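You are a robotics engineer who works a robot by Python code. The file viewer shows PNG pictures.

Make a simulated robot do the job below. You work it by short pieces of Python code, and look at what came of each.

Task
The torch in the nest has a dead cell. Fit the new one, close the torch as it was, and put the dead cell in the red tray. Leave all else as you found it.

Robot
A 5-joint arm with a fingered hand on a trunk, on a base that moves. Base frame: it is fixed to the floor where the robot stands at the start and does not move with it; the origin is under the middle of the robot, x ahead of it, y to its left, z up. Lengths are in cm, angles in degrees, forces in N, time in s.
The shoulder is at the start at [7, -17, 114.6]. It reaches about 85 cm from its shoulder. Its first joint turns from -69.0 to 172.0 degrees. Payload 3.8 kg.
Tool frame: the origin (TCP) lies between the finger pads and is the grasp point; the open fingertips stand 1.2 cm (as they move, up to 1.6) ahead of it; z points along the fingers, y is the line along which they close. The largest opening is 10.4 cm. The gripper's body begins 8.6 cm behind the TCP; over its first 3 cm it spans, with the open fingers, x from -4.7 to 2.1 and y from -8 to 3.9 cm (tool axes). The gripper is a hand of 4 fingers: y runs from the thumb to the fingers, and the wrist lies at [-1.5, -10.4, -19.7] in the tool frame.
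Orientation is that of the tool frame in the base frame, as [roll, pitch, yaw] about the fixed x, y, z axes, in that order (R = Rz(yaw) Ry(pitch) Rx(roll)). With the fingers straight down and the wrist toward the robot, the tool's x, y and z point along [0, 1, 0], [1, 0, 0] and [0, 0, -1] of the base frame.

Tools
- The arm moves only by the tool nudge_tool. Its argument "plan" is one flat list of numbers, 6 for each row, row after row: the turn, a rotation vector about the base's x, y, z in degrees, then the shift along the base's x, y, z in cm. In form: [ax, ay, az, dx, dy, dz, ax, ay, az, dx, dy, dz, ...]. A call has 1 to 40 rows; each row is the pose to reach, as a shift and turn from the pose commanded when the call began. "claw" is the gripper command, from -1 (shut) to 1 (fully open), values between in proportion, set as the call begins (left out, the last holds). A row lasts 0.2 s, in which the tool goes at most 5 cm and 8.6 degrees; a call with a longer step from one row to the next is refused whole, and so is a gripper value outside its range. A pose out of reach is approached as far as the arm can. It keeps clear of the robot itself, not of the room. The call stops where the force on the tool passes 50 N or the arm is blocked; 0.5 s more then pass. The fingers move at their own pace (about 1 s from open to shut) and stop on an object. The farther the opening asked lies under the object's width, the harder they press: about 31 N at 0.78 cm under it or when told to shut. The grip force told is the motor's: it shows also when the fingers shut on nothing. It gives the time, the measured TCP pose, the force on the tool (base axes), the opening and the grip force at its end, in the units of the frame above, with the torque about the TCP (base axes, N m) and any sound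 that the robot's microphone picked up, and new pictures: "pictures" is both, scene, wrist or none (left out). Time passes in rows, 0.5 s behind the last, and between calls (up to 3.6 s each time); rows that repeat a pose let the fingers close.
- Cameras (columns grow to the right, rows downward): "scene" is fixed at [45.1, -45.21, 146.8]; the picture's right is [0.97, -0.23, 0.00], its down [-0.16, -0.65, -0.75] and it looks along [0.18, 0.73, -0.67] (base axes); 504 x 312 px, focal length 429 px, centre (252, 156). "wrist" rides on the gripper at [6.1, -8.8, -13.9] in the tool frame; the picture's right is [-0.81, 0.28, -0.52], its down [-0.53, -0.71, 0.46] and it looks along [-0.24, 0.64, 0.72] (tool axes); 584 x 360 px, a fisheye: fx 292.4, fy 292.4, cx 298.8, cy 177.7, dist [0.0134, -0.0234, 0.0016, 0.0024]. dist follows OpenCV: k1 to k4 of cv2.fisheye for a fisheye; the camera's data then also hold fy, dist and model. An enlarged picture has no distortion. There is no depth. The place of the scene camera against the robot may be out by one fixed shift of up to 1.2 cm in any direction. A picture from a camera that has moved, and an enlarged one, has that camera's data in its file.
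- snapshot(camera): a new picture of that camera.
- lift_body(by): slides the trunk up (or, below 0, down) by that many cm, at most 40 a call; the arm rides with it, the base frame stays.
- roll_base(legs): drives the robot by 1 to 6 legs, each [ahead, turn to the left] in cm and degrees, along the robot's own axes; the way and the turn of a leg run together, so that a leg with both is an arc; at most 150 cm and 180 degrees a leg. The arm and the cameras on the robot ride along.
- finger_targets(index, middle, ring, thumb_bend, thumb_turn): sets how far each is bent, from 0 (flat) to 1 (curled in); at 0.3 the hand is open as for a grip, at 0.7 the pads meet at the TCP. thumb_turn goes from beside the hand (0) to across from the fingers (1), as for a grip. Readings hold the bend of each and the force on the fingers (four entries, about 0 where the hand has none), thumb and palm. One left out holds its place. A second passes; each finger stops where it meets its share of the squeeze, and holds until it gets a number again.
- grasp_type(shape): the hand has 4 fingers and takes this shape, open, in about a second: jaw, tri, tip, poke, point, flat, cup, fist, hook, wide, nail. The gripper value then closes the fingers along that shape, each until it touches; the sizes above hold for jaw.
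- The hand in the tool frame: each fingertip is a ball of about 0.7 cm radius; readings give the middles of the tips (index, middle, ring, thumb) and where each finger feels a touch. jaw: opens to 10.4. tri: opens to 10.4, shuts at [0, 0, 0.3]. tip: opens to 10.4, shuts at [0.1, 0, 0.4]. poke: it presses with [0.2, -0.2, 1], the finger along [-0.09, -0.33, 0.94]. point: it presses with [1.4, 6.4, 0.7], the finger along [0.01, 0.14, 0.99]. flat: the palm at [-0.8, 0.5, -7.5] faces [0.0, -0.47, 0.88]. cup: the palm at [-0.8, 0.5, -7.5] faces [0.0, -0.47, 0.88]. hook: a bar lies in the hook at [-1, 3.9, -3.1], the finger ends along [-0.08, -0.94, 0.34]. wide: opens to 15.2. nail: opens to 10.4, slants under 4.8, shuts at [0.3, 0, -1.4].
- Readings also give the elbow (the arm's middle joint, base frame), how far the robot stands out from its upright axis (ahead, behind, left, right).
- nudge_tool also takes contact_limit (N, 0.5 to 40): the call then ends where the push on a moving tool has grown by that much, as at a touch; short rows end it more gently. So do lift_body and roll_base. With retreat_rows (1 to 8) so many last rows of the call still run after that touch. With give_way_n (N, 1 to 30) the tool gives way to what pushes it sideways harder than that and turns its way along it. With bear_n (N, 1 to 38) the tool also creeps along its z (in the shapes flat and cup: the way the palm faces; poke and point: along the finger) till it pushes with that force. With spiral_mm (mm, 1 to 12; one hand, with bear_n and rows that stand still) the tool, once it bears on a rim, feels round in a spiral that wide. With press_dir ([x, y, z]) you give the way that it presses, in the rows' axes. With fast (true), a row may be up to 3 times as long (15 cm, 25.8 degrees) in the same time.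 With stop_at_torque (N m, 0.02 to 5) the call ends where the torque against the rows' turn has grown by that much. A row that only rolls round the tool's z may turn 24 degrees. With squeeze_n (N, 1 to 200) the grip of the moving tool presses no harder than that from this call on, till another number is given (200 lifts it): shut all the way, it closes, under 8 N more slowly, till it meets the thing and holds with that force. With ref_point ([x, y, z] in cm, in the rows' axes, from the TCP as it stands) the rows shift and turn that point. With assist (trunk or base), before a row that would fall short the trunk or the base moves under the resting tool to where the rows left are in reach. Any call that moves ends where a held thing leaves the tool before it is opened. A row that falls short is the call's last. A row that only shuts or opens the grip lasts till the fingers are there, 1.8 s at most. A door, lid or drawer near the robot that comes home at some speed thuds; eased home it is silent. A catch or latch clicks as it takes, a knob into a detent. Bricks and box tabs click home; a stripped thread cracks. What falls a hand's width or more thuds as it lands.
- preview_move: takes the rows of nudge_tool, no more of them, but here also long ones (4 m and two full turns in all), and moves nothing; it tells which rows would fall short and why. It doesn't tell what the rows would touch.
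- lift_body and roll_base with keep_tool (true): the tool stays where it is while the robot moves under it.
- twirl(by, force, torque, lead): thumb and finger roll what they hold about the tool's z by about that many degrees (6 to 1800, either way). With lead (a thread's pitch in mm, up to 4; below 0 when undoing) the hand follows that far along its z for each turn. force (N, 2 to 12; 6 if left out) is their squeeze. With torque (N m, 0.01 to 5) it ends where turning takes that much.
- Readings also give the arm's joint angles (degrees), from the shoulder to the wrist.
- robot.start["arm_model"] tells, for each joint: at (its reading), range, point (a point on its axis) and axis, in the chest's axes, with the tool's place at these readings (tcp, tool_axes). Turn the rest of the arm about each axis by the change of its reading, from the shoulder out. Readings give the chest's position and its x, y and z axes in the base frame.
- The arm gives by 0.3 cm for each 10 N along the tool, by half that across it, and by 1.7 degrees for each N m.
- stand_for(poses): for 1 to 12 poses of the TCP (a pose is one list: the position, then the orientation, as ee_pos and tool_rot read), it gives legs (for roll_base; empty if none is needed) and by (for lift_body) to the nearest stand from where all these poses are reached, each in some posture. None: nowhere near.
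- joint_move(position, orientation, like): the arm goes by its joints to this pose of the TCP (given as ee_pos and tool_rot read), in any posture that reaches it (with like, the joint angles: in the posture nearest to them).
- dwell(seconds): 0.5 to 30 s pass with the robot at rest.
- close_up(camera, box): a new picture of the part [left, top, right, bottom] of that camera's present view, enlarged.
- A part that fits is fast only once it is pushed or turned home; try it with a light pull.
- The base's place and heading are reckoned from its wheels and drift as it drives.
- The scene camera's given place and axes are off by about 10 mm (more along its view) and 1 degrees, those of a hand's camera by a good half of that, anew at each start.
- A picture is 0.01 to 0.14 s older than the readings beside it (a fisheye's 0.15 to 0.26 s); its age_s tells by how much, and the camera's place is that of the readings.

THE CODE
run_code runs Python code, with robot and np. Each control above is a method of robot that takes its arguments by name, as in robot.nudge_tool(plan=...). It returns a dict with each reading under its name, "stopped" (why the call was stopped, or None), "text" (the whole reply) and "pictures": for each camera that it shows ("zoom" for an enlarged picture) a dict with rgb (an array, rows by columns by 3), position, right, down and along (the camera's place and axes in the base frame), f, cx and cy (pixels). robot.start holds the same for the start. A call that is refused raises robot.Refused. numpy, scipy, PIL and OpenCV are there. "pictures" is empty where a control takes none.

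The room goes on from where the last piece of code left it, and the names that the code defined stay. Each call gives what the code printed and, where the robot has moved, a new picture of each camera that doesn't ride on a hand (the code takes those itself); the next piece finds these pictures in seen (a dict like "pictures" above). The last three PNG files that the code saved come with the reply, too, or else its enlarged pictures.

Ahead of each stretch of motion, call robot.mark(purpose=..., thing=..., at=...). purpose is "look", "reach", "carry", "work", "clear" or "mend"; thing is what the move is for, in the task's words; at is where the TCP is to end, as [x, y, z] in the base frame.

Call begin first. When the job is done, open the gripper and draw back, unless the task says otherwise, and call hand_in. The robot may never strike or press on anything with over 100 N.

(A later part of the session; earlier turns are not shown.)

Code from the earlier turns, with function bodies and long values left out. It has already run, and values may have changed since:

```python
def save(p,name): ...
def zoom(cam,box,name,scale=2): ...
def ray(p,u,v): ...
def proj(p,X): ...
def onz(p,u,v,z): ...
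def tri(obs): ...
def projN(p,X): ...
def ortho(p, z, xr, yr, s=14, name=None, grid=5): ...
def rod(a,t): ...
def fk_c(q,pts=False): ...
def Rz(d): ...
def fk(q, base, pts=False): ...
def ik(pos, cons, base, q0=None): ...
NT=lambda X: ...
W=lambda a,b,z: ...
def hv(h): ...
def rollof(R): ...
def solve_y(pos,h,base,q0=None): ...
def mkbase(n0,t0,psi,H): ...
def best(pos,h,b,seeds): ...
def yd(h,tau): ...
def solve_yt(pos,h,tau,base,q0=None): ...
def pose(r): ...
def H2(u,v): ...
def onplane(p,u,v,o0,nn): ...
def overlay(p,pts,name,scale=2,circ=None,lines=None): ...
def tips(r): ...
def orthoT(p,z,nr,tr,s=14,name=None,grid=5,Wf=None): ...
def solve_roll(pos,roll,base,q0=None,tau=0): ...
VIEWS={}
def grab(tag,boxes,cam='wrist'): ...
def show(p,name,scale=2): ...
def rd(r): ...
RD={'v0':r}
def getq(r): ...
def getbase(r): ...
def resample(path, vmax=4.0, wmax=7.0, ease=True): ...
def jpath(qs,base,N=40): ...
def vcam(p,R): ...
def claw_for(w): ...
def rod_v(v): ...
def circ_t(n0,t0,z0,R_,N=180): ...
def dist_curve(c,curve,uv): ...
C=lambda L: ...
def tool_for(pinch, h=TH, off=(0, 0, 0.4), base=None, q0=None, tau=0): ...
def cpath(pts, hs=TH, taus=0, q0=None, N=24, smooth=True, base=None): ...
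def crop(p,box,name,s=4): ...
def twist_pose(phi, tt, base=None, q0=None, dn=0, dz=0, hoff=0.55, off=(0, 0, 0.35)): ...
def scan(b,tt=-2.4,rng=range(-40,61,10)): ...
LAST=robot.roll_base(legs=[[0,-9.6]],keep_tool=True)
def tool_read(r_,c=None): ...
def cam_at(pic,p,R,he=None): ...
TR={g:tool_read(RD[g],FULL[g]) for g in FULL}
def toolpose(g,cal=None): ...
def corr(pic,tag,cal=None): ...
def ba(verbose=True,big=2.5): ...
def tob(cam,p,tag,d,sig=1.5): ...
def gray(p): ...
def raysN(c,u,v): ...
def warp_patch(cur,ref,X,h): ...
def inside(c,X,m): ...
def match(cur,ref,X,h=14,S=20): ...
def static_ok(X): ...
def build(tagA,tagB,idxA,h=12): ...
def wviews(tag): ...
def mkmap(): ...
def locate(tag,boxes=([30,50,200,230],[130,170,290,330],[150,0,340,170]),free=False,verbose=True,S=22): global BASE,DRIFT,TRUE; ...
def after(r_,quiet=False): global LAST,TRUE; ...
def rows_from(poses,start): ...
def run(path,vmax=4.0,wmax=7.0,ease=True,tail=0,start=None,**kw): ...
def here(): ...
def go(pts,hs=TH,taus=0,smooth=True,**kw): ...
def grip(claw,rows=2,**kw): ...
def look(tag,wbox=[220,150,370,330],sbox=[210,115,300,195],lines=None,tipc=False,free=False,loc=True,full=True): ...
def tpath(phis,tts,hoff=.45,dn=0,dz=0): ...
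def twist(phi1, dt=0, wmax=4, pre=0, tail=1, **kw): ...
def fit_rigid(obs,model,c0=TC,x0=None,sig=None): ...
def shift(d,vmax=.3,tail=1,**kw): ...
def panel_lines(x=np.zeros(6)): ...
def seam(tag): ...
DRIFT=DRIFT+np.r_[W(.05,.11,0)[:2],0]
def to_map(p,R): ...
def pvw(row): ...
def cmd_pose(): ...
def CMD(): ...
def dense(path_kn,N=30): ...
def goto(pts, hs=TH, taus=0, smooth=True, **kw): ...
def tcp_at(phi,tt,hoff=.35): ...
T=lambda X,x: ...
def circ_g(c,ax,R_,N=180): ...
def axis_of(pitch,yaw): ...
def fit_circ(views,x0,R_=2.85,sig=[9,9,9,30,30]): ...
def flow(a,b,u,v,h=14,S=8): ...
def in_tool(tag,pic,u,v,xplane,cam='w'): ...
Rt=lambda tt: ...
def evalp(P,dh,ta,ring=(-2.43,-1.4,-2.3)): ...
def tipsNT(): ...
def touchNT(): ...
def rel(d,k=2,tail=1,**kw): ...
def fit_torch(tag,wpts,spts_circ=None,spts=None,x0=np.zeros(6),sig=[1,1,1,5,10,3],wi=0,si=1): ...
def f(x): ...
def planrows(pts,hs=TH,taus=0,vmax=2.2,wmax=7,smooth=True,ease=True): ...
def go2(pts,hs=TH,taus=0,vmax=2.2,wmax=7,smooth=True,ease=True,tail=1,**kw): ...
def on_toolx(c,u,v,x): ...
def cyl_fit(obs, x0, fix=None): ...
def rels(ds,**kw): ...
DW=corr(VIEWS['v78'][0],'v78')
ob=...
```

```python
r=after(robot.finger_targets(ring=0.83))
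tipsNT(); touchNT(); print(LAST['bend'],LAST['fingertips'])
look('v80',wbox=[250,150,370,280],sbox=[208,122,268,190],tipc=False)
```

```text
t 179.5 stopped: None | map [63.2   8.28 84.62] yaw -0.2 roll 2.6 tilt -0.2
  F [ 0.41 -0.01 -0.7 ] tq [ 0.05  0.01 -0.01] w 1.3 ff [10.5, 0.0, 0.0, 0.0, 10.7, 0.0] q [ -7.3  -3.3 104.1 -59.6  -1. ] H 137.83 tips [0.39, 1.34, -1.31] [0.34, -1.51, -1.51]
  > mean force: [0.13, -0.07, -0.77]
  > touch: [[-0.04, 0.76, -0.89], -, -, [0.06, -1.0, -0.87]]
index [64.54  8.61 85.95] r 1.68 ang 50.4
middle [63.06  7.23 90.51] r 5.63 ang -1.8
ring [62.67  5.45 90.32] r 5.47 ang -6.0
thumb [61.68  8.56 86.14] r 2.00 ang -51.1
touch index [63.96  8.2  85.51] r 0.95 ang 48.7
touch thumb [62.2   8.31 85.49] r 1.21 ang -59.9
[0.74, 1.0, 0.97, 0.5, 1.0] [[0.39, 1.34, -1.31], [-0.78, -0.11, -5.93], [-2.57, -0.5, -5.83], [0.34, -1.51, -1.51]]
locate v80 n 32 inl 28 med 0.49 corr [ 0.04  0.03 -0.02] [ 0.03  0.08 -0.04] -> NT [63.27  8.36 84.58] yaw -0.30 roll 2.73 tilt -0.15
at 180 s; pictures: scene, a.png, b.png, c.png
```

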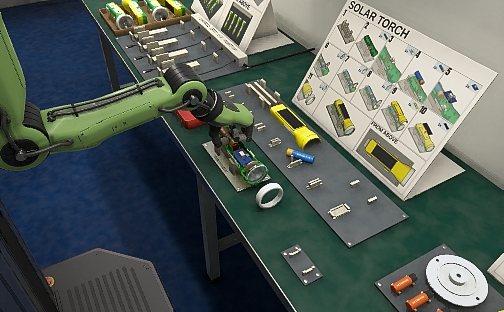

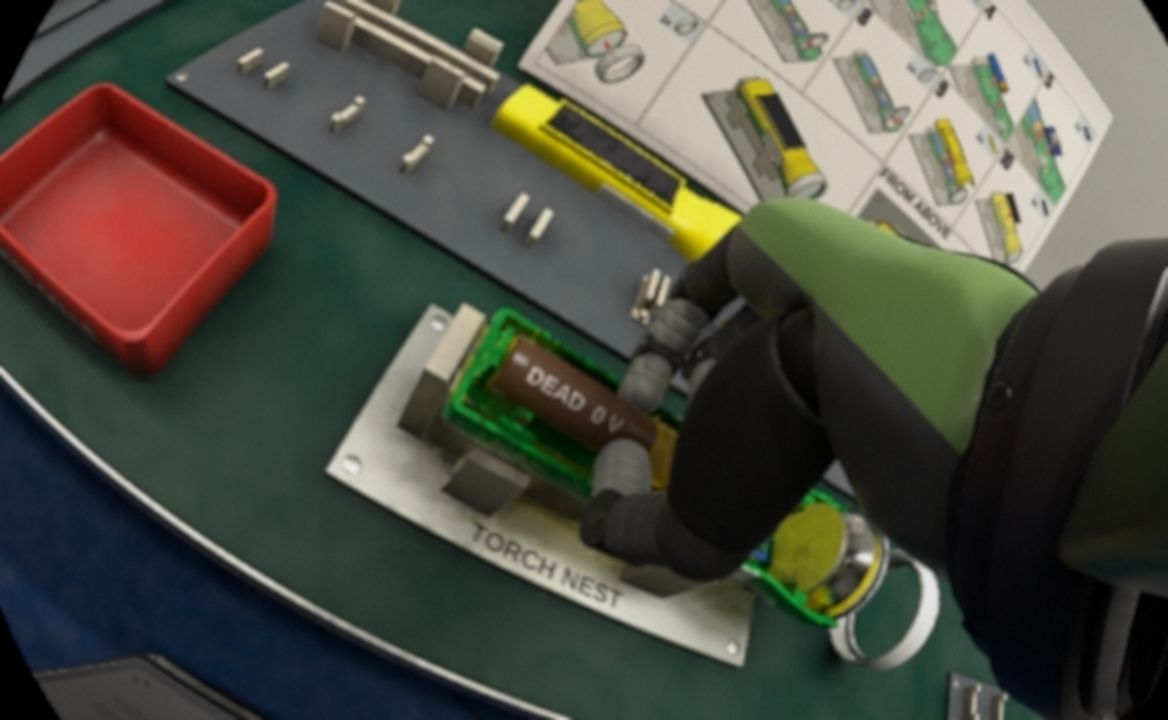

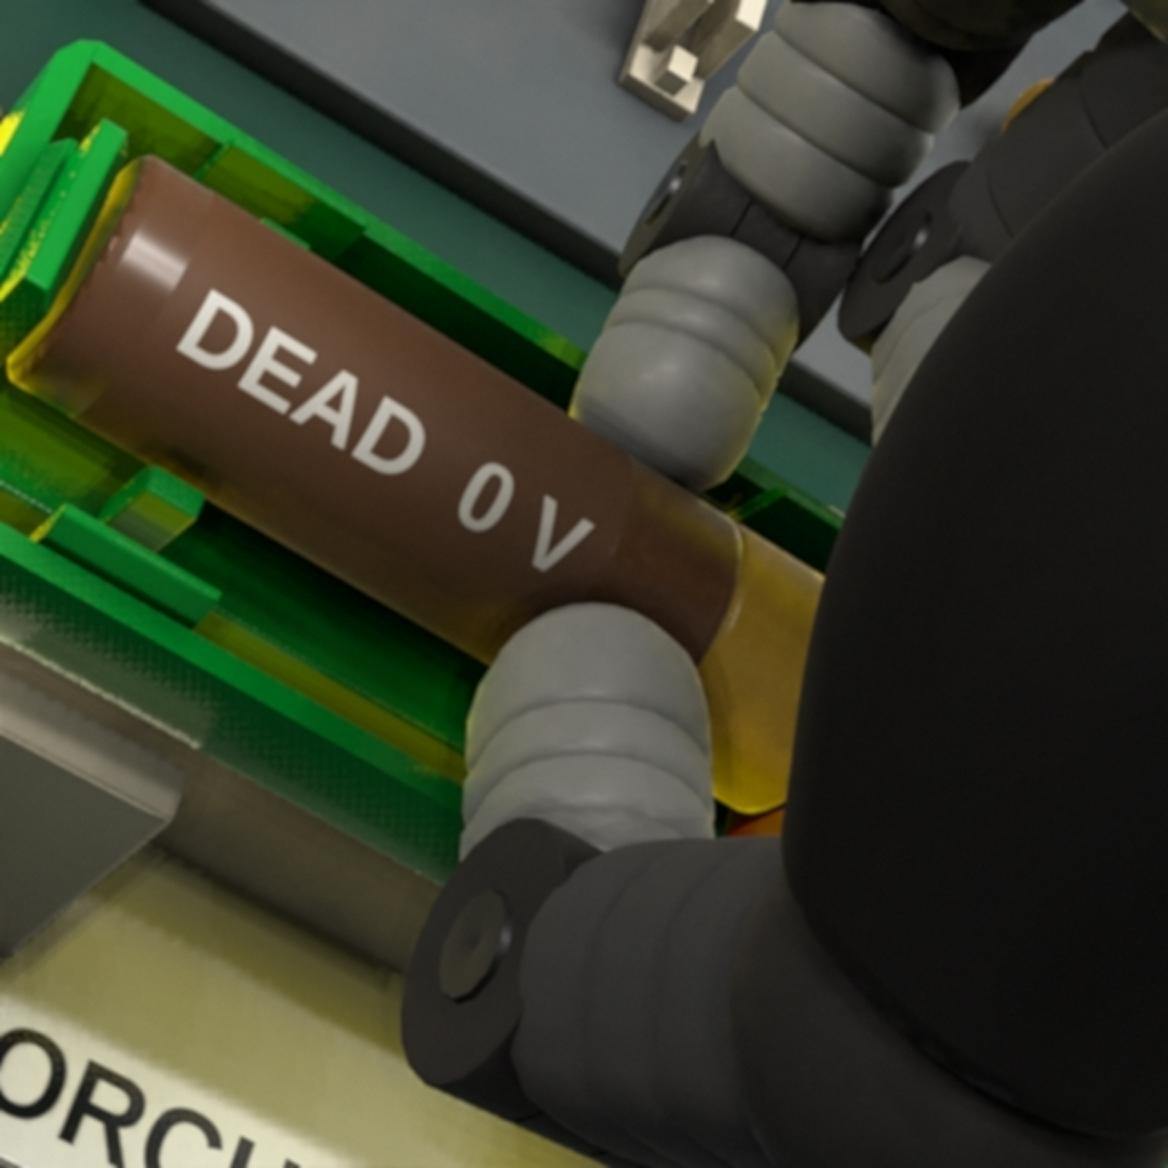

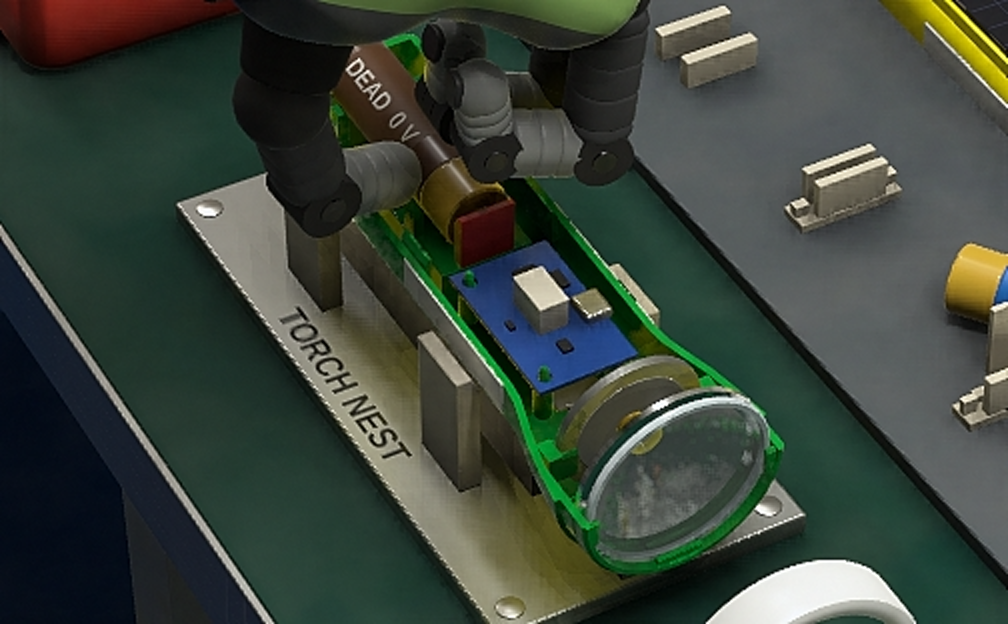

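```python
r=after(robot.dwell(seconds=1.0))
tipsNT(); touchNT(); print(LAST['bend'],LAST['fingertips'])
look('v81',wbox=[250,150,370,280],sbox=[208,122,268,190],tipc=False)
```

```text
t 180.5 stopped: None | map [63.2   8.28 84.62] yaw -0.2 roll 2.6 tilt -0.2
  F [ 0.52 -0.36 -0.5 ] tq [-0.   -0.05  0.01] w 1.3 ff [10.4, 0.1, 0.0, 0.0, 10.8, 0.0] q [ -7.3  -3.3 104.1 -59.6  -1. ] H 137.83 tips [0.39, 1.34, -1.31] [0.34, -1.51, -1.51]
  > mean force: [0.0, 0.2, -0.93]
  > touch: [[-0.06, 0.73, -0.91], -, -, [0.07, -1.02, -0.91]]
index [64.54  8.61 85.95] r 1.68 ang 50.4
middle [63.06  7.23 90.51] r 5.63 ang -1.8
ring [62.64  5.55 90.31] r 5.46 ang -6.3
thumb [61.68  8.56 86.14] r 2.00 ang -51.1
touch index [63.92  8.18 85.53] r 0.94 ang 46.6
touch thumb [62.18  8.32 85.53] r 1.25 ang -58.7
[0.74, 1.0, 0.96, 0.5, 1.0] [[0.39, 1.34, -1.31], [-0.78, -0.11, -5.93], [-2.47, -0.53, -5.81], [0.34, -1.51, -1.51]]
locate v81 n 32 inl 28 med 0.48 corr [ 0.04  0.03 -0.02] [ 0.03  0.09 -0.04] -> NT [63.27  8.36 84.58] yaw -0.30 roll 2.73 tilt -0.14
at 181 s; pictures: scene, a.png, b.png, c.png
```

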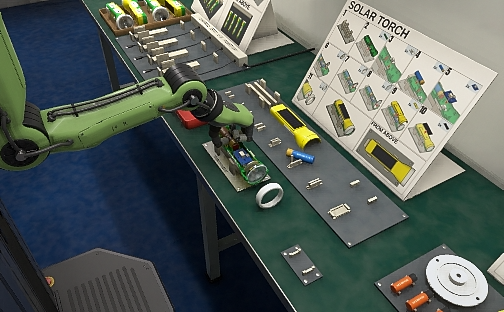

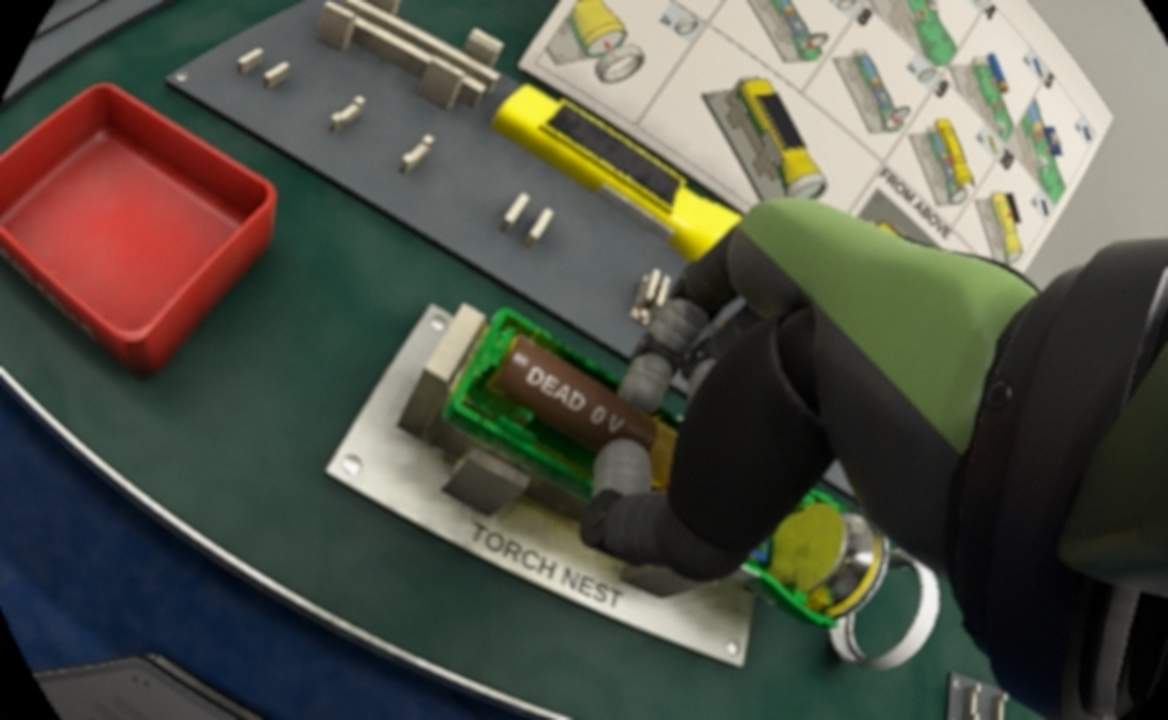

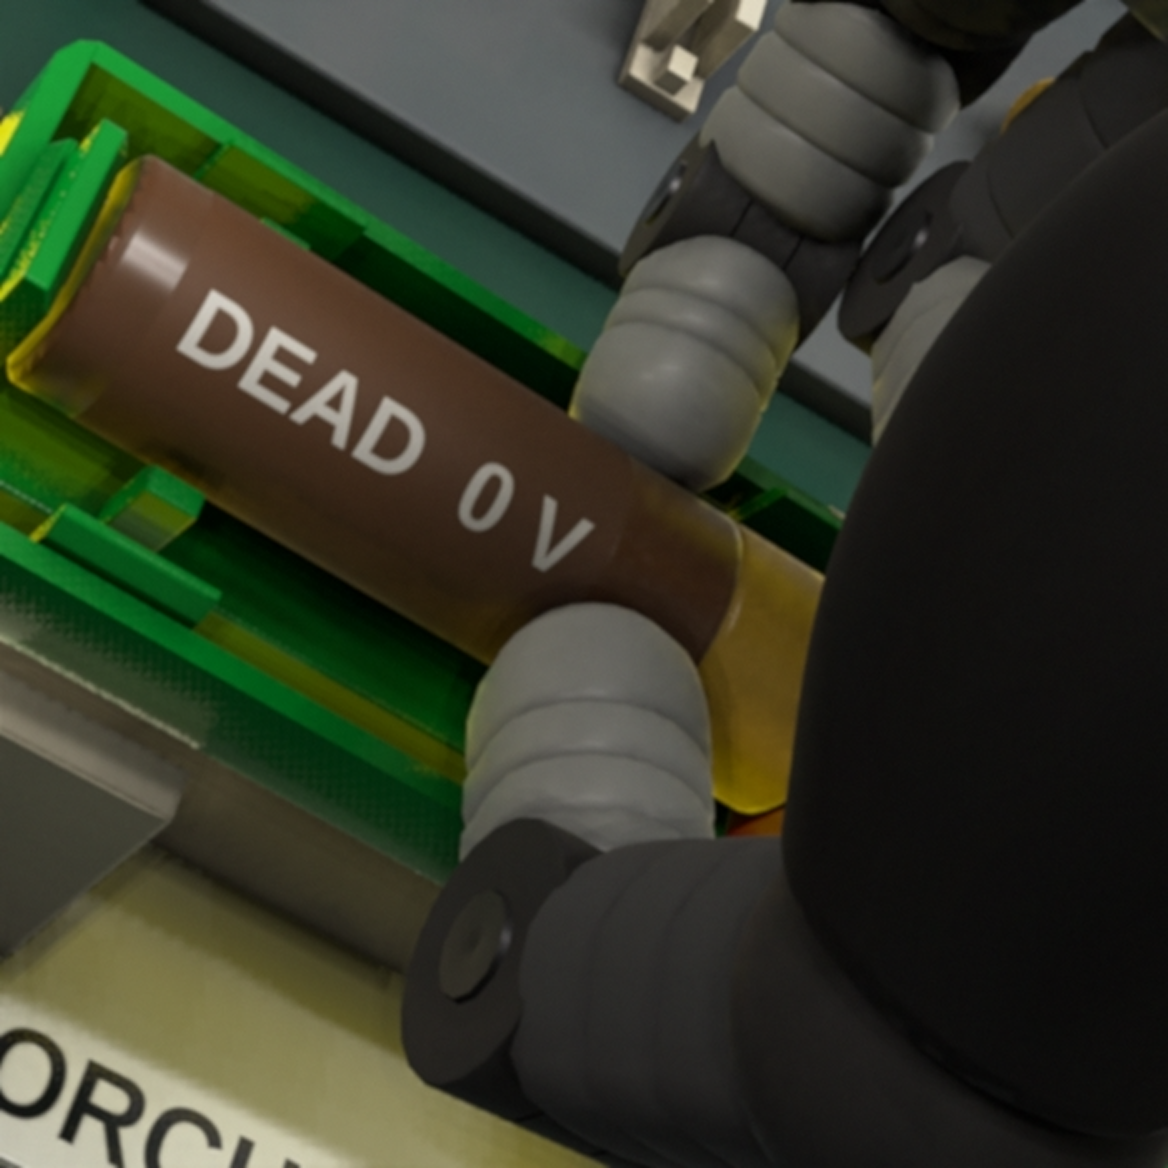

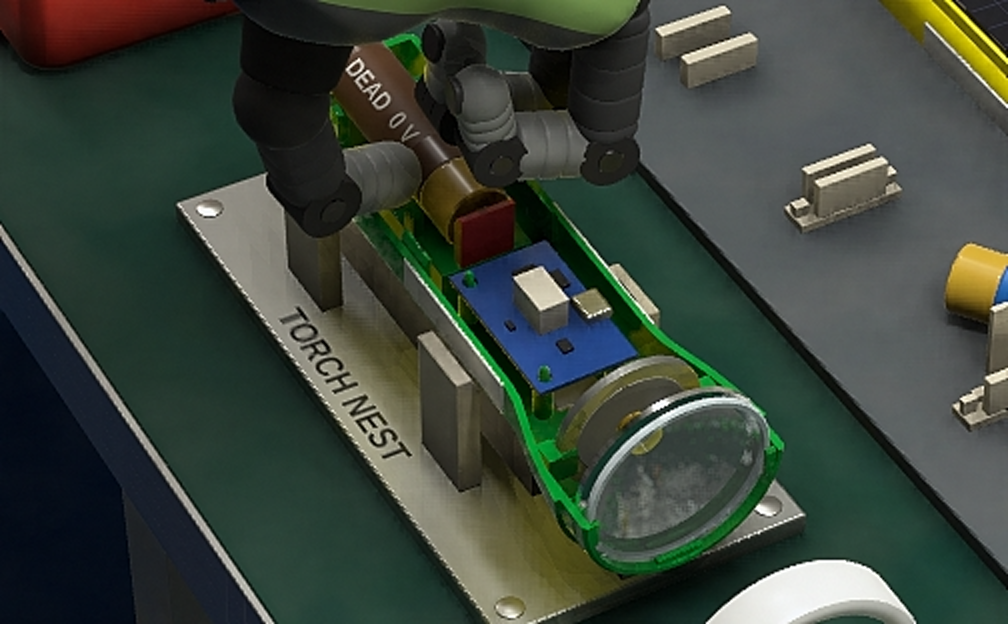

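```python
r=after(robot.finger_targets(ring=0.80))
print(LAST['text'])
tipsNT(); touchNT(); print(LAST['bend'],LAST['fingertips'])
```

```text
t 181.4 stopped: None | map [63.2   8.28 84.62] yaw -0.2 roll 2.6 tilt -0.2
  F [ 0.27  0.23 -1.4 ] tq [ 0.04 -0.02 -0.03] w 1.3 ff [10.5, 0.0, 0.0, 0.0, 10.9, 0.1] q [ -7.3  -3.3 104.1 -59.6  -1. ] H 137.83 tips [0.39, 1.34, -1.31] [0.34, -1.51, -1.51]
  > mean force: [-0.09, -0.05, -0.41]
  > touch: [[-0.03, 0.89, -0.92], -, -, [0.1, -0.95, -0.83]]
t: 181.4
ee_pos: [58.44, 25.78, 84.69]
tool_rot: [179.8, -2.6, 106.3]
wrist_force: [0.2, 0.3, -1.4]
mean force: [-0.09, -0.05, -0.41]
torque: [0.04, -0.01, -0.03]
grip_width: 1.3
grip_force: 10.7
shape: fingers
bend: [0.74, 1.0, 0.93, 0.5, 1.0]
finger forces: [10.5, 0.0, 0.0, 0.0, 10.9, 0.1]
fingertips: [[0.39, 1.34, -1.31], [-0.78, -0.11, -5.93], [-2.67, -0.75, -5.18], [0.34, -1.51, -1.51]]
touch: [[-0.03, 0.89, -0.92], -, -, [0.1, -0.95, -0.83]]
joint angles: [-7.3, -3.3, 0.0, 104.1, 0.0, -59.6, -1.0]
elbow: [21.72, 13.17, 103.92]
trunk travel left (down, up): [-83.1, 10.9]
robot x, y, heading: [12.5, 25.66, 15.9]
stands out: [50.3, 27.2, 30.9, 30.9]
chest position: [12.26, 25.89, 137.83]
chest axes: [[0.962, 0.273, -0.0001], [-0.273, 0.962, 0.0001], [0.0001, -0.0001, 1.0]]
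index [64.54  8.61 85.95] r 1.68 ang 50.4
middle [63.06  7.23 90.51] r 5.63 ang -1.8
ring [62.42  5.38 89.67] r 4.86 ang -9.7
thumb [61.68  8.56 86.14] r 2.00 ang -51.1
touch index [64.09  8.21 85.54] r 1.07 ang 52.0
touch thumb [62.25  8.35 85.45] r 1.15 ang -60.2
[0.74, 1.0, 0.93, 0.5, 1.0] [[0.39, 1.34, -1.31], [-0.78, -0.11, -5.93], [-2.67, -0.75, -5.18], [0.34, -1.51, -1.51]]
at 181 s; pictures: scene
```

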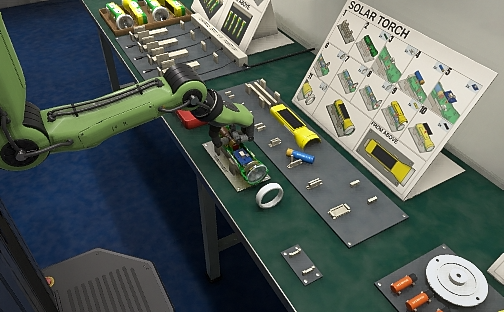

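```python
r=after(robot.finger_targets(ring=0.70))
tipsNT(); touchNT(); print(LAST['bend'],LAST['fingertips'])
look('v82',wbox=[250,150,370,280],sbox=[208,122,268,190],tipc=False)
```

```text
t 182.3 stopped: None | map [63.2   8.28 84.62] yaw -0.2 roll 2.6 tilt -0.2
  F [ 0.22  0.77 -1.  ] tq [ 0.01 -0.01  0.02] w 1.3 ff [10.5, 0.0, 0.0, 0.1, 10.7, 0.1] q [ -7.3  -3.3 104.1 -59.6  -1. ] H 137.83 tips [0.39, 1.34, -1.31] [0.34, -1.51, -1.51]
  > mean force: [0.35, 0.01, -0.77]
  > touch: [[0.01, 0.79, -0.86], -, -, [0.17, -0.9, -0.96]]
index [64.54  8.61 85.95] r 1.68 ang 50.4
middle [63.06  7.23 90.51] r 5.63 ang -1.8
ring [62.7   5.53 88.75] r 3.91 ang -7.9
thumb [61.68  8.56 86.14] r 2.00 ang -51.1
touch index [63.99  8.25 85.48] r 0.96 ang 51.1
touch thumb [62.3   8.41 85.58] r 1.18 ang -53.4
[0.74, 1.0, 0.88, 0.5, 1.0] [[0.39, 1.34, -1.31], [-0.78, -0.11, -5.93], [-2.56, -0.47, -4.26], [0.34, -1.51, -1.51]]
locate v82 n 32 inl 28 med 0.49 corr [ 0.04  0.03 -0.02] [ 0.03  0.08 -0.04] -> NT [63.27  8.36 84.58] yaw -0.30 roll 2.73 tilt -0.15
at 182 s; pictures: scene, a.png, b.png, c.png
```

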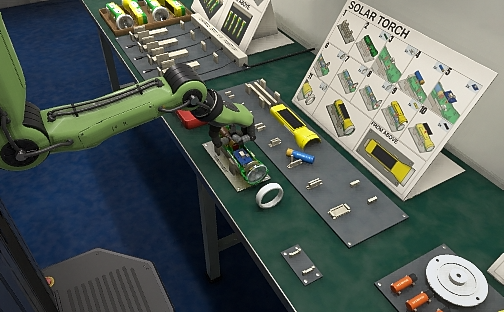

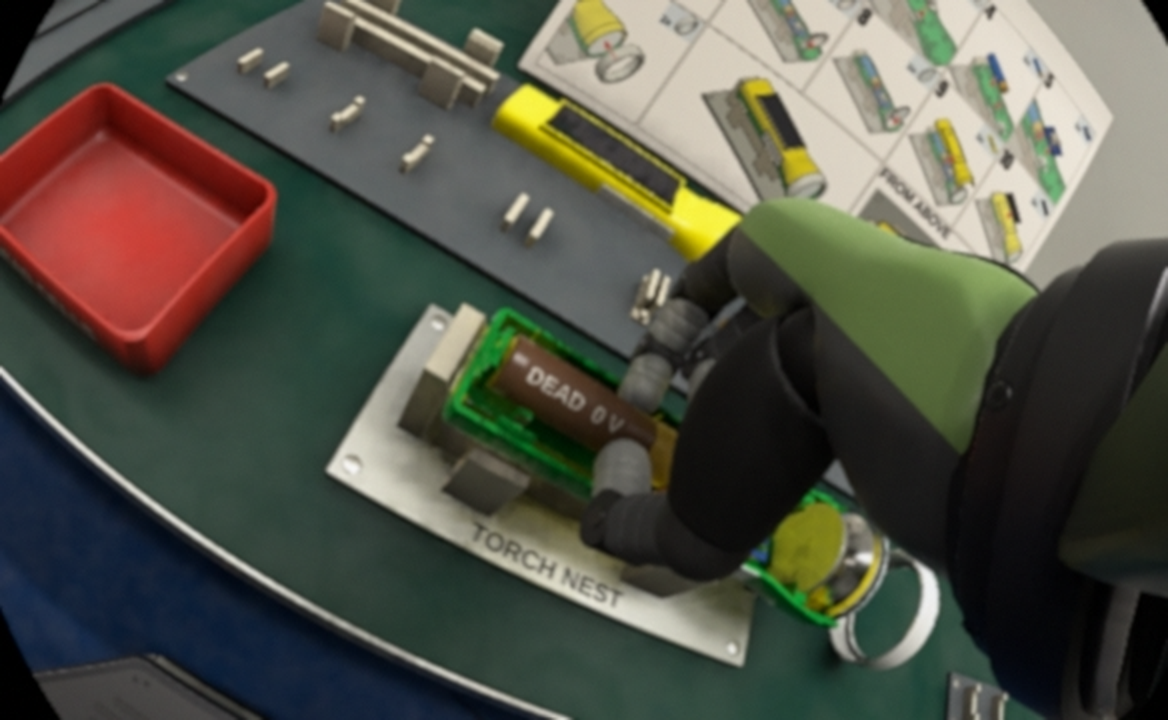

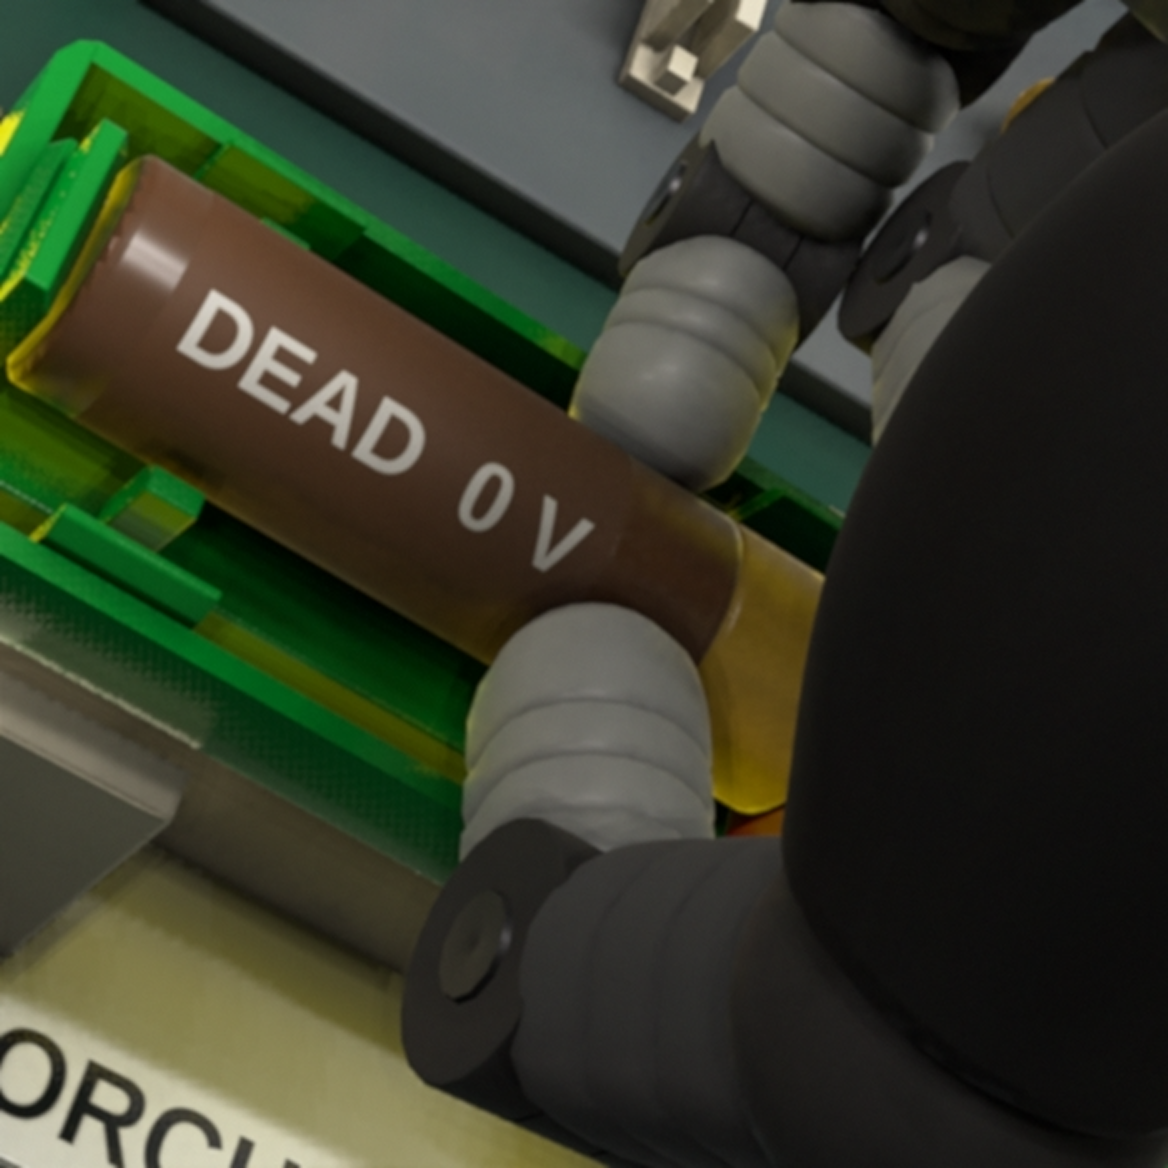

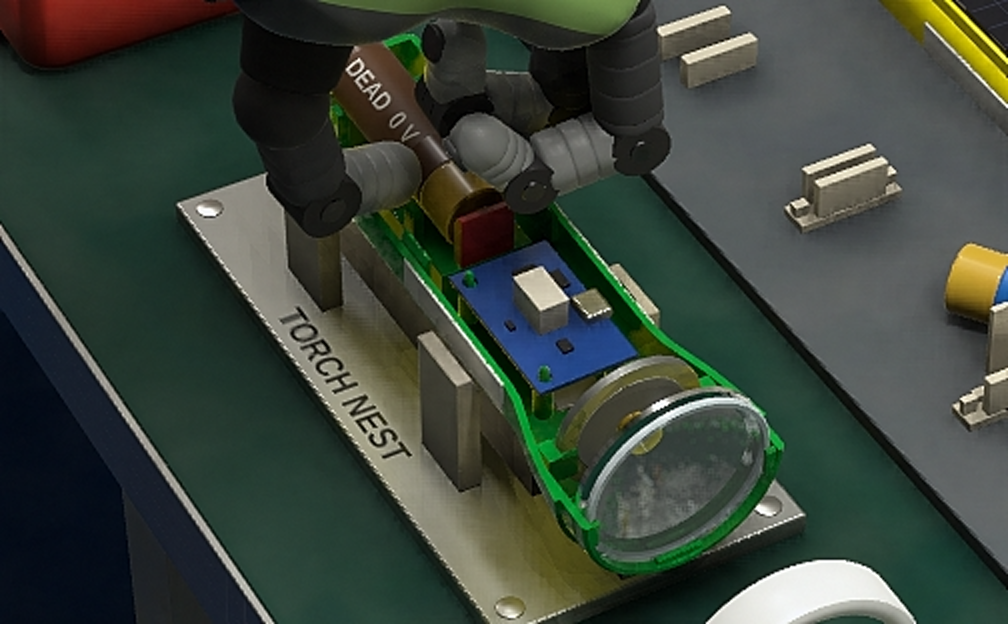

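```python
r=after(robot.dwell(seconds=0.5))
tipsNT(); touchNT(); print(LAST['bend'],LAST['fingertips'])
s4=robot.close_up(camera='scene',box=[215,122,255,162])['pictures']['zoom']; pp,RR=TRUE
overlay(corr(s4,'s'),[],'b.png',circ=[(pp+RR@np.array(f_),.7) for f_ in LAST['fingertips']])
```

```text
t 182.8 stopped: None | map [63.2   8.28 84.62] yaw -0.2 roll 2.6 tilt -0.2
  F [ 0.36  0.52 -0.5 ] tq [ 0.04 -0.    0.  ] w 1.3 ff [10.5, 0.0, 0.0, 0.0, 10.8, 0.1] q [ -7.3  -3.3 104.1 -59.6  -1. ] H 137.83 tips [0.39, 1.34, -1.31] [0.34, -1.51, -1.51]
  > mean force: [0.12, 0.33, -0.74]
  > touch: [[0.04, 0.79, -0.91], -, -, [0.07, -1.01, -0.86]]
index [64.54  8.61 85.95] r 1.68 ang 50.4
middle [63.06  7.23 90.51] r 5.63 ang -1.8
ring [62.65  5.53 88.59] r 3.76 ang -9.0
thumb [61.68  8.56 86.14] r 2.00 ang -51.1
touch index [63.99  8.28 85.53] r 0.99 ang 48.8
touch thumb [62.19  8.32 85.48] r 1.21 ang -60.5
[0.74, 1.0, 0.87, 0.5, 1.0] [[0.39, 1.34, -1.31], [-0.78, -0.11, -5.93], [-2.57, -0.52, -4.1], [0.34, -1.51, -1.51]]
at 183 s; pictures: scene, b.png
```

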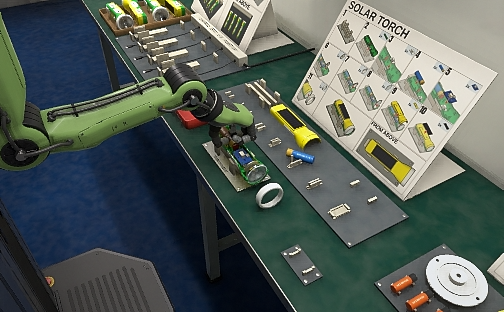

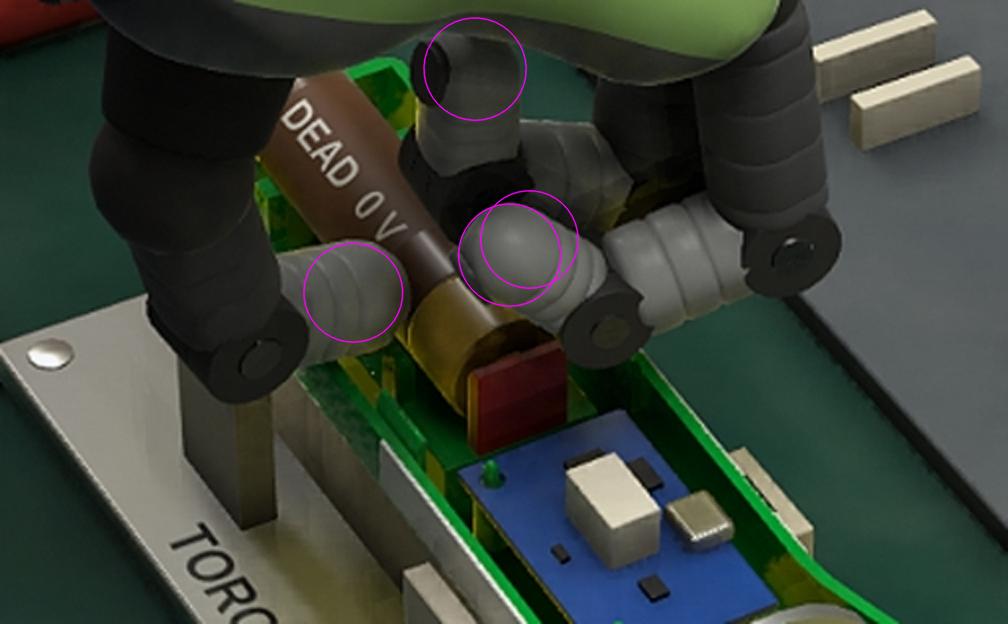

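```python
def on_toolx(c,u,v,x,tag=None):
    pp,RR=TR[tag] if tag else TRUE
    o,d=ray(c,*H2(u,v)); o_=RR.T@(o-pp); d_=RR.T@d; return (o_+d_*(x-o_[0])/d_[0])
data=[('v79',corr(VIEWS['v79'][1],'s'),(582,160),(482,143)),('v81',corr(VIEWS['v81'][1],'s'),(610,160),(501,164)),('v82',corr(s4,'s'),(794,253),(609,333))]
tips_={'v79':RD['v79']['fingertips'][2],'v81':RD['v81']['fingertips'][2],'v82':LAST['fingertips'][2]}
for tg,c,a,b in data:
    P_=on_toolx(c,*a,-3.35,tg)[1:]; D_=on_toolx(c,*b,-3.3,tg)[1:]; Tp=np.array(tips_[tg])[1:]
    ang=lambda v:np.degrees(np.arctan2(-v[0],v[1]))
    print(tg,'PIP',P_.round(2),'DIP',D_.round(2),'tip',Tp,'L',np.linalg.norm(D_-P_).round(2),np.linalg.norm(Tp-D_).round(2),'angles',ang(D_-P_).round(0),ang(Tp-D_).round(0))
c=corr(s4,'s')
for nm,u,v in [('redN',477,375),('redF',562,345)]:
    for x in (-2.0,-2.2,-2.4): print(nm,on_toolx(c,u,v,x).round(2))
DW=corr(VIEWS['v82'][0],'v82')
ob=[(DW,200,186,'side'),(DW,450,342,'side'),(DW,800,560,'side'),(DW,60,407,'side'),(DW,400,606,'side'),(DW,725,801,'side'),(DW,60,290,'end'),(DW,115,195,'end'),(DW,9,365,'end'),(DW,743,555,'band'),(DW,715,640,'band'),(DW,780,808,'gold'),
(c,300,210,'side'),(c,445,398,'side'),(c,440,280,'band'),(c,412,310,'band'),(c,490,327,'gold'),(c,463,370,'gold')]
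DCx,DCc,DCd=cyl_fit(ob,np.array([63.2,9.9,85.7,-90,-4,.9,6.45,1.27]),fix={5:(.9,.005),6:(6.45,.02),7:(1.27,.02)})
pp,RR=TRUE
print('gold end in tool',(RR.T@(DCc+DCd*DCx[6]/2-pp)).round(2),'dir',(RR.T@DCd).round(3))
```

```text
v79 PIP [ 1.75 -3.42] DIP [-0.87 -4.99] tip [-0.31 -6.67] L 3.06 1.77 angles 121.0 -161.0
v81 PIP [ 2.51 -3.12] DIP [-0.38 -4.15] tip [-0.53 -5.81] L 3.07 1.67 angles 110.0 175.0
v82 PIP [ 3.52 -3.05] DIP [ 0.61 -2.72] tip [-0.52 -4.1 ] L 2.92 1.79 angles 84.0 141.0
redN [-2.   -0.74 -1.48]
redN [-2.2  -0.85 -1.69]
redN [-2.4  -0.95 -1.9 ]
redF [-2.    0.6  -1.48]
redF [-2.2   0.5  -1.69]
redF [-2.4   0.39 -1.89]
cyl [ 63.07   9.88  85.71 -89.48  -3.01   0.9    6.45   1.27] rms 0.032 gold [63.1   6.66 85.54] end [63.04 13.1  85.88]
gold end in tool [-1.58 -0.09 -1.  ] dir [-1.    0.01  0.01]
at 183 s; pictures: none, as the robot has not moved
```

```python
r=after(robot.finger_targets(ring=0.52))
tipsNT(); touchNT(); print(LAST['bend'],LAST['fingertips'])
look('v83',wbox=[250,150,370,280],sbox=[215,122,255,162],tipc=False,full=False)
```

```text
t 183.9 stopped: None | map [63.2   8.28 84.62] yaw -0.2 roll 2.6 tilt -0.2
  F [-0.18  0.47 -1.  ] tq [ 0.01 -0.03 -0.02] w 1.3 ff [10.6, 0.0, 0.0, 0.0, 10.8, 0.0] q [ -7.3  -3.3 104.1 -59.6  -1. ] H 137.83 tips [0.39, 1.34, -1.31] [0.34, -1.51, -1.51]
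  > mean force: [-0.12, -0.11, -0.69]
  > touch: [[0.06, 0.76, -0.9], -, -, [0.07, -0.98, -0.92]]
index [64.54  8.61 85.95] r 1.68 ang 50.4
middle [63.06  7.23 90.51] r 5.63 ang -1.8
ring [63.22  5.48 87.49] r 2.61 ang -0.5
thumb [61.68  8.56 86.14] r 2.00 ang -51.1
touch index [63.96  8.3  85.52] r 0.96 ang 48.0
touch thumb [62.22  8.32 85.54] r 1.22 ang -57.3
[0.74, 1.0, 0.81, 0.5, 1.0] [[0.39, 1.34, -1.31], [-0.78, -0.11, -5.93], [-2.67, 0.04, -3.0], [0.34, -1.51, -1.51]]
locate v83 n 32 inl 28 med 0.49 corr [ 0.04  0.03 -0.02] [ 0.03  0.08 -0.04] -> NT [63.27  8.36 84.58] yaw -0.30 roll 2.73 tilt -0.15
at 184 s; pictures: scene, b.png, c.png
```

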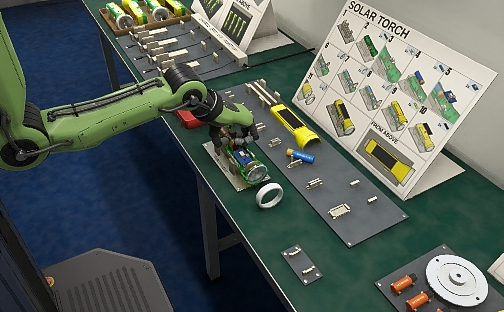

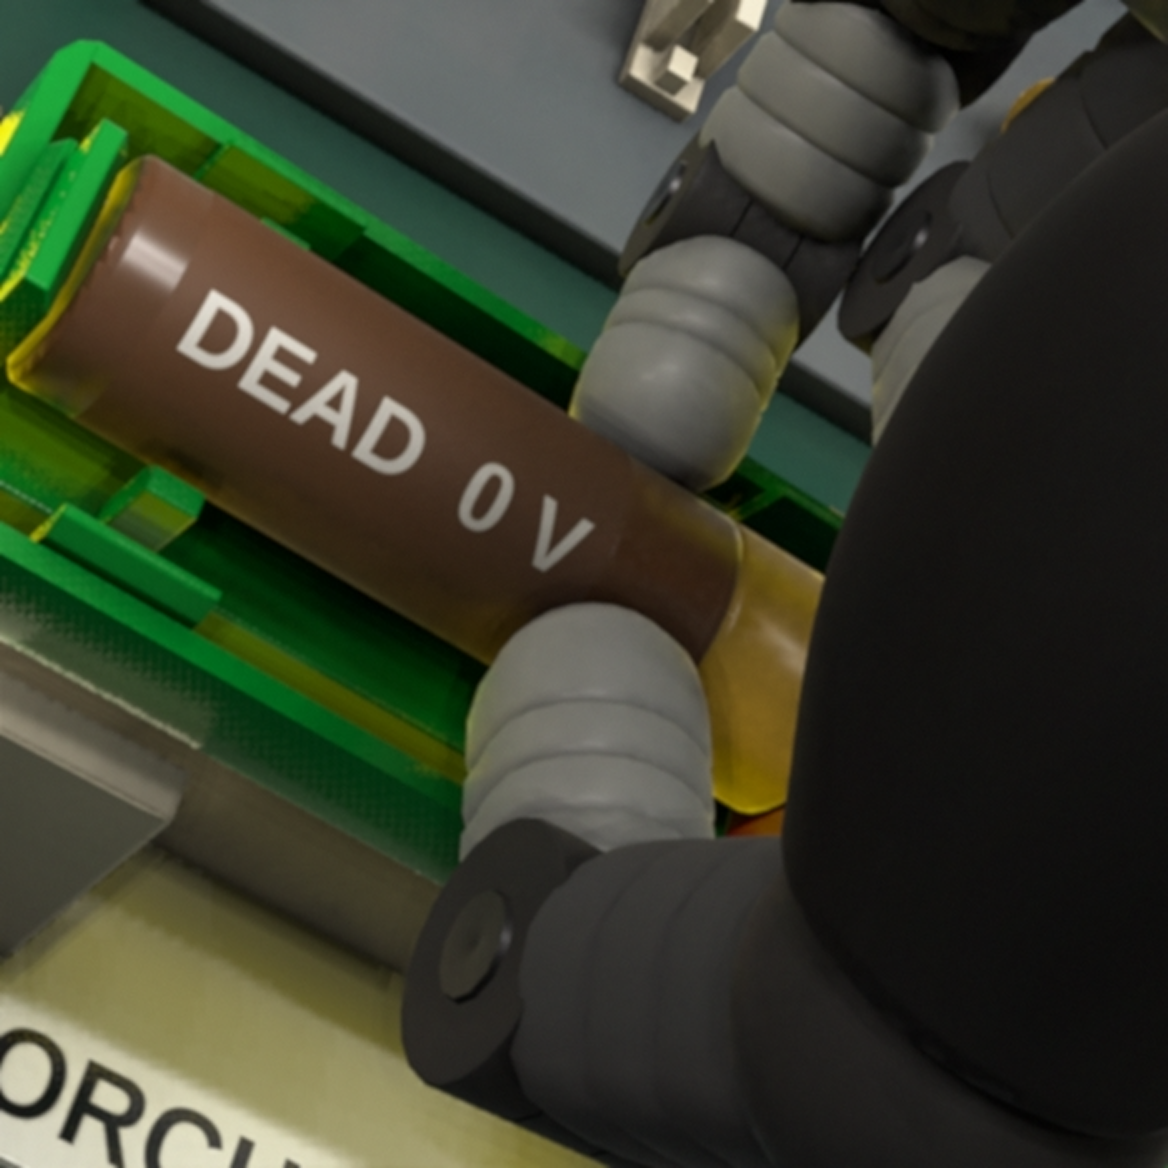

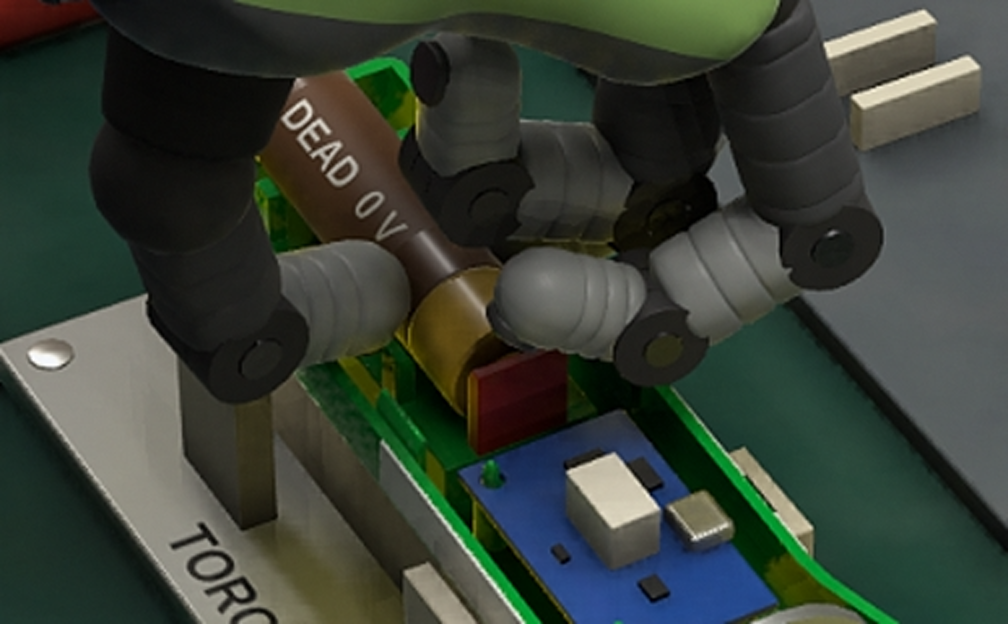

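```python
r=after(robot.finger_targets(ring=0.30))
tipsNT(); touchNT(); print(LAST['bend'],LAST['fingertips'])
look('v84',wbox=[250,150,370,280],sbox=[215,122,255,162],tipc=False,full=False)
```

```text
t 185.1 stopped: None | map [63.19  8.29 84.62] yaw -0.2 roll 2.6 tilt -0.2
  F [-0.07  0.12 -0.8 ] tq [ 0.03  0.03 -0.03] w 1.3 ff [10.5, 0.1, 0.0, 0.0, 10.8, 0.0] q [ -7.3  -3.3 104.1 -59.6  -1. ] H 137.83 tips [0.39, 1.34, -1.31] [0.34, -1.51, -1.51]
  > mean force: [-0.04, -0.05, -0.9]
  > touch: [[0.01, 0.81, -0.89], -, -, [0.1, -1.01, -0.93]]
index [64.53  8.61 85.95] r 1.68 ang 50.3
middle [63.06  7.23 90.51] r 5.63 ang -1.9
ring [64.48  5.65 86.36] r 1.93 ang 39.8
thumb [61.68  8.56 86.14] r 2.00 ang -51.2
touch index [64.    8.25 85.51] r 0.99 ang 50.3
touch thumb [62.18  8.35 85.55] r 1.25 ang -57.8
[0.74, 1.0, 0.73, 0.5, 1.0] [[0.39, 1.34, -1.31], [-0.78, -0.11, -5.93], [-2.55, 1.3, -1.86], [0.34, -1.51, -1.51]]
locate v84 n 32 inl 28 med 0.49 corr [ 0.05  0.03 -0.02] [ 0.03  0.08 -0.04] -> NT [63.27  8.36 84.58] yaw -0.30 roll 2.73 tilt -0.15
at 185 s; pictures: scene, b.png, c.png
```

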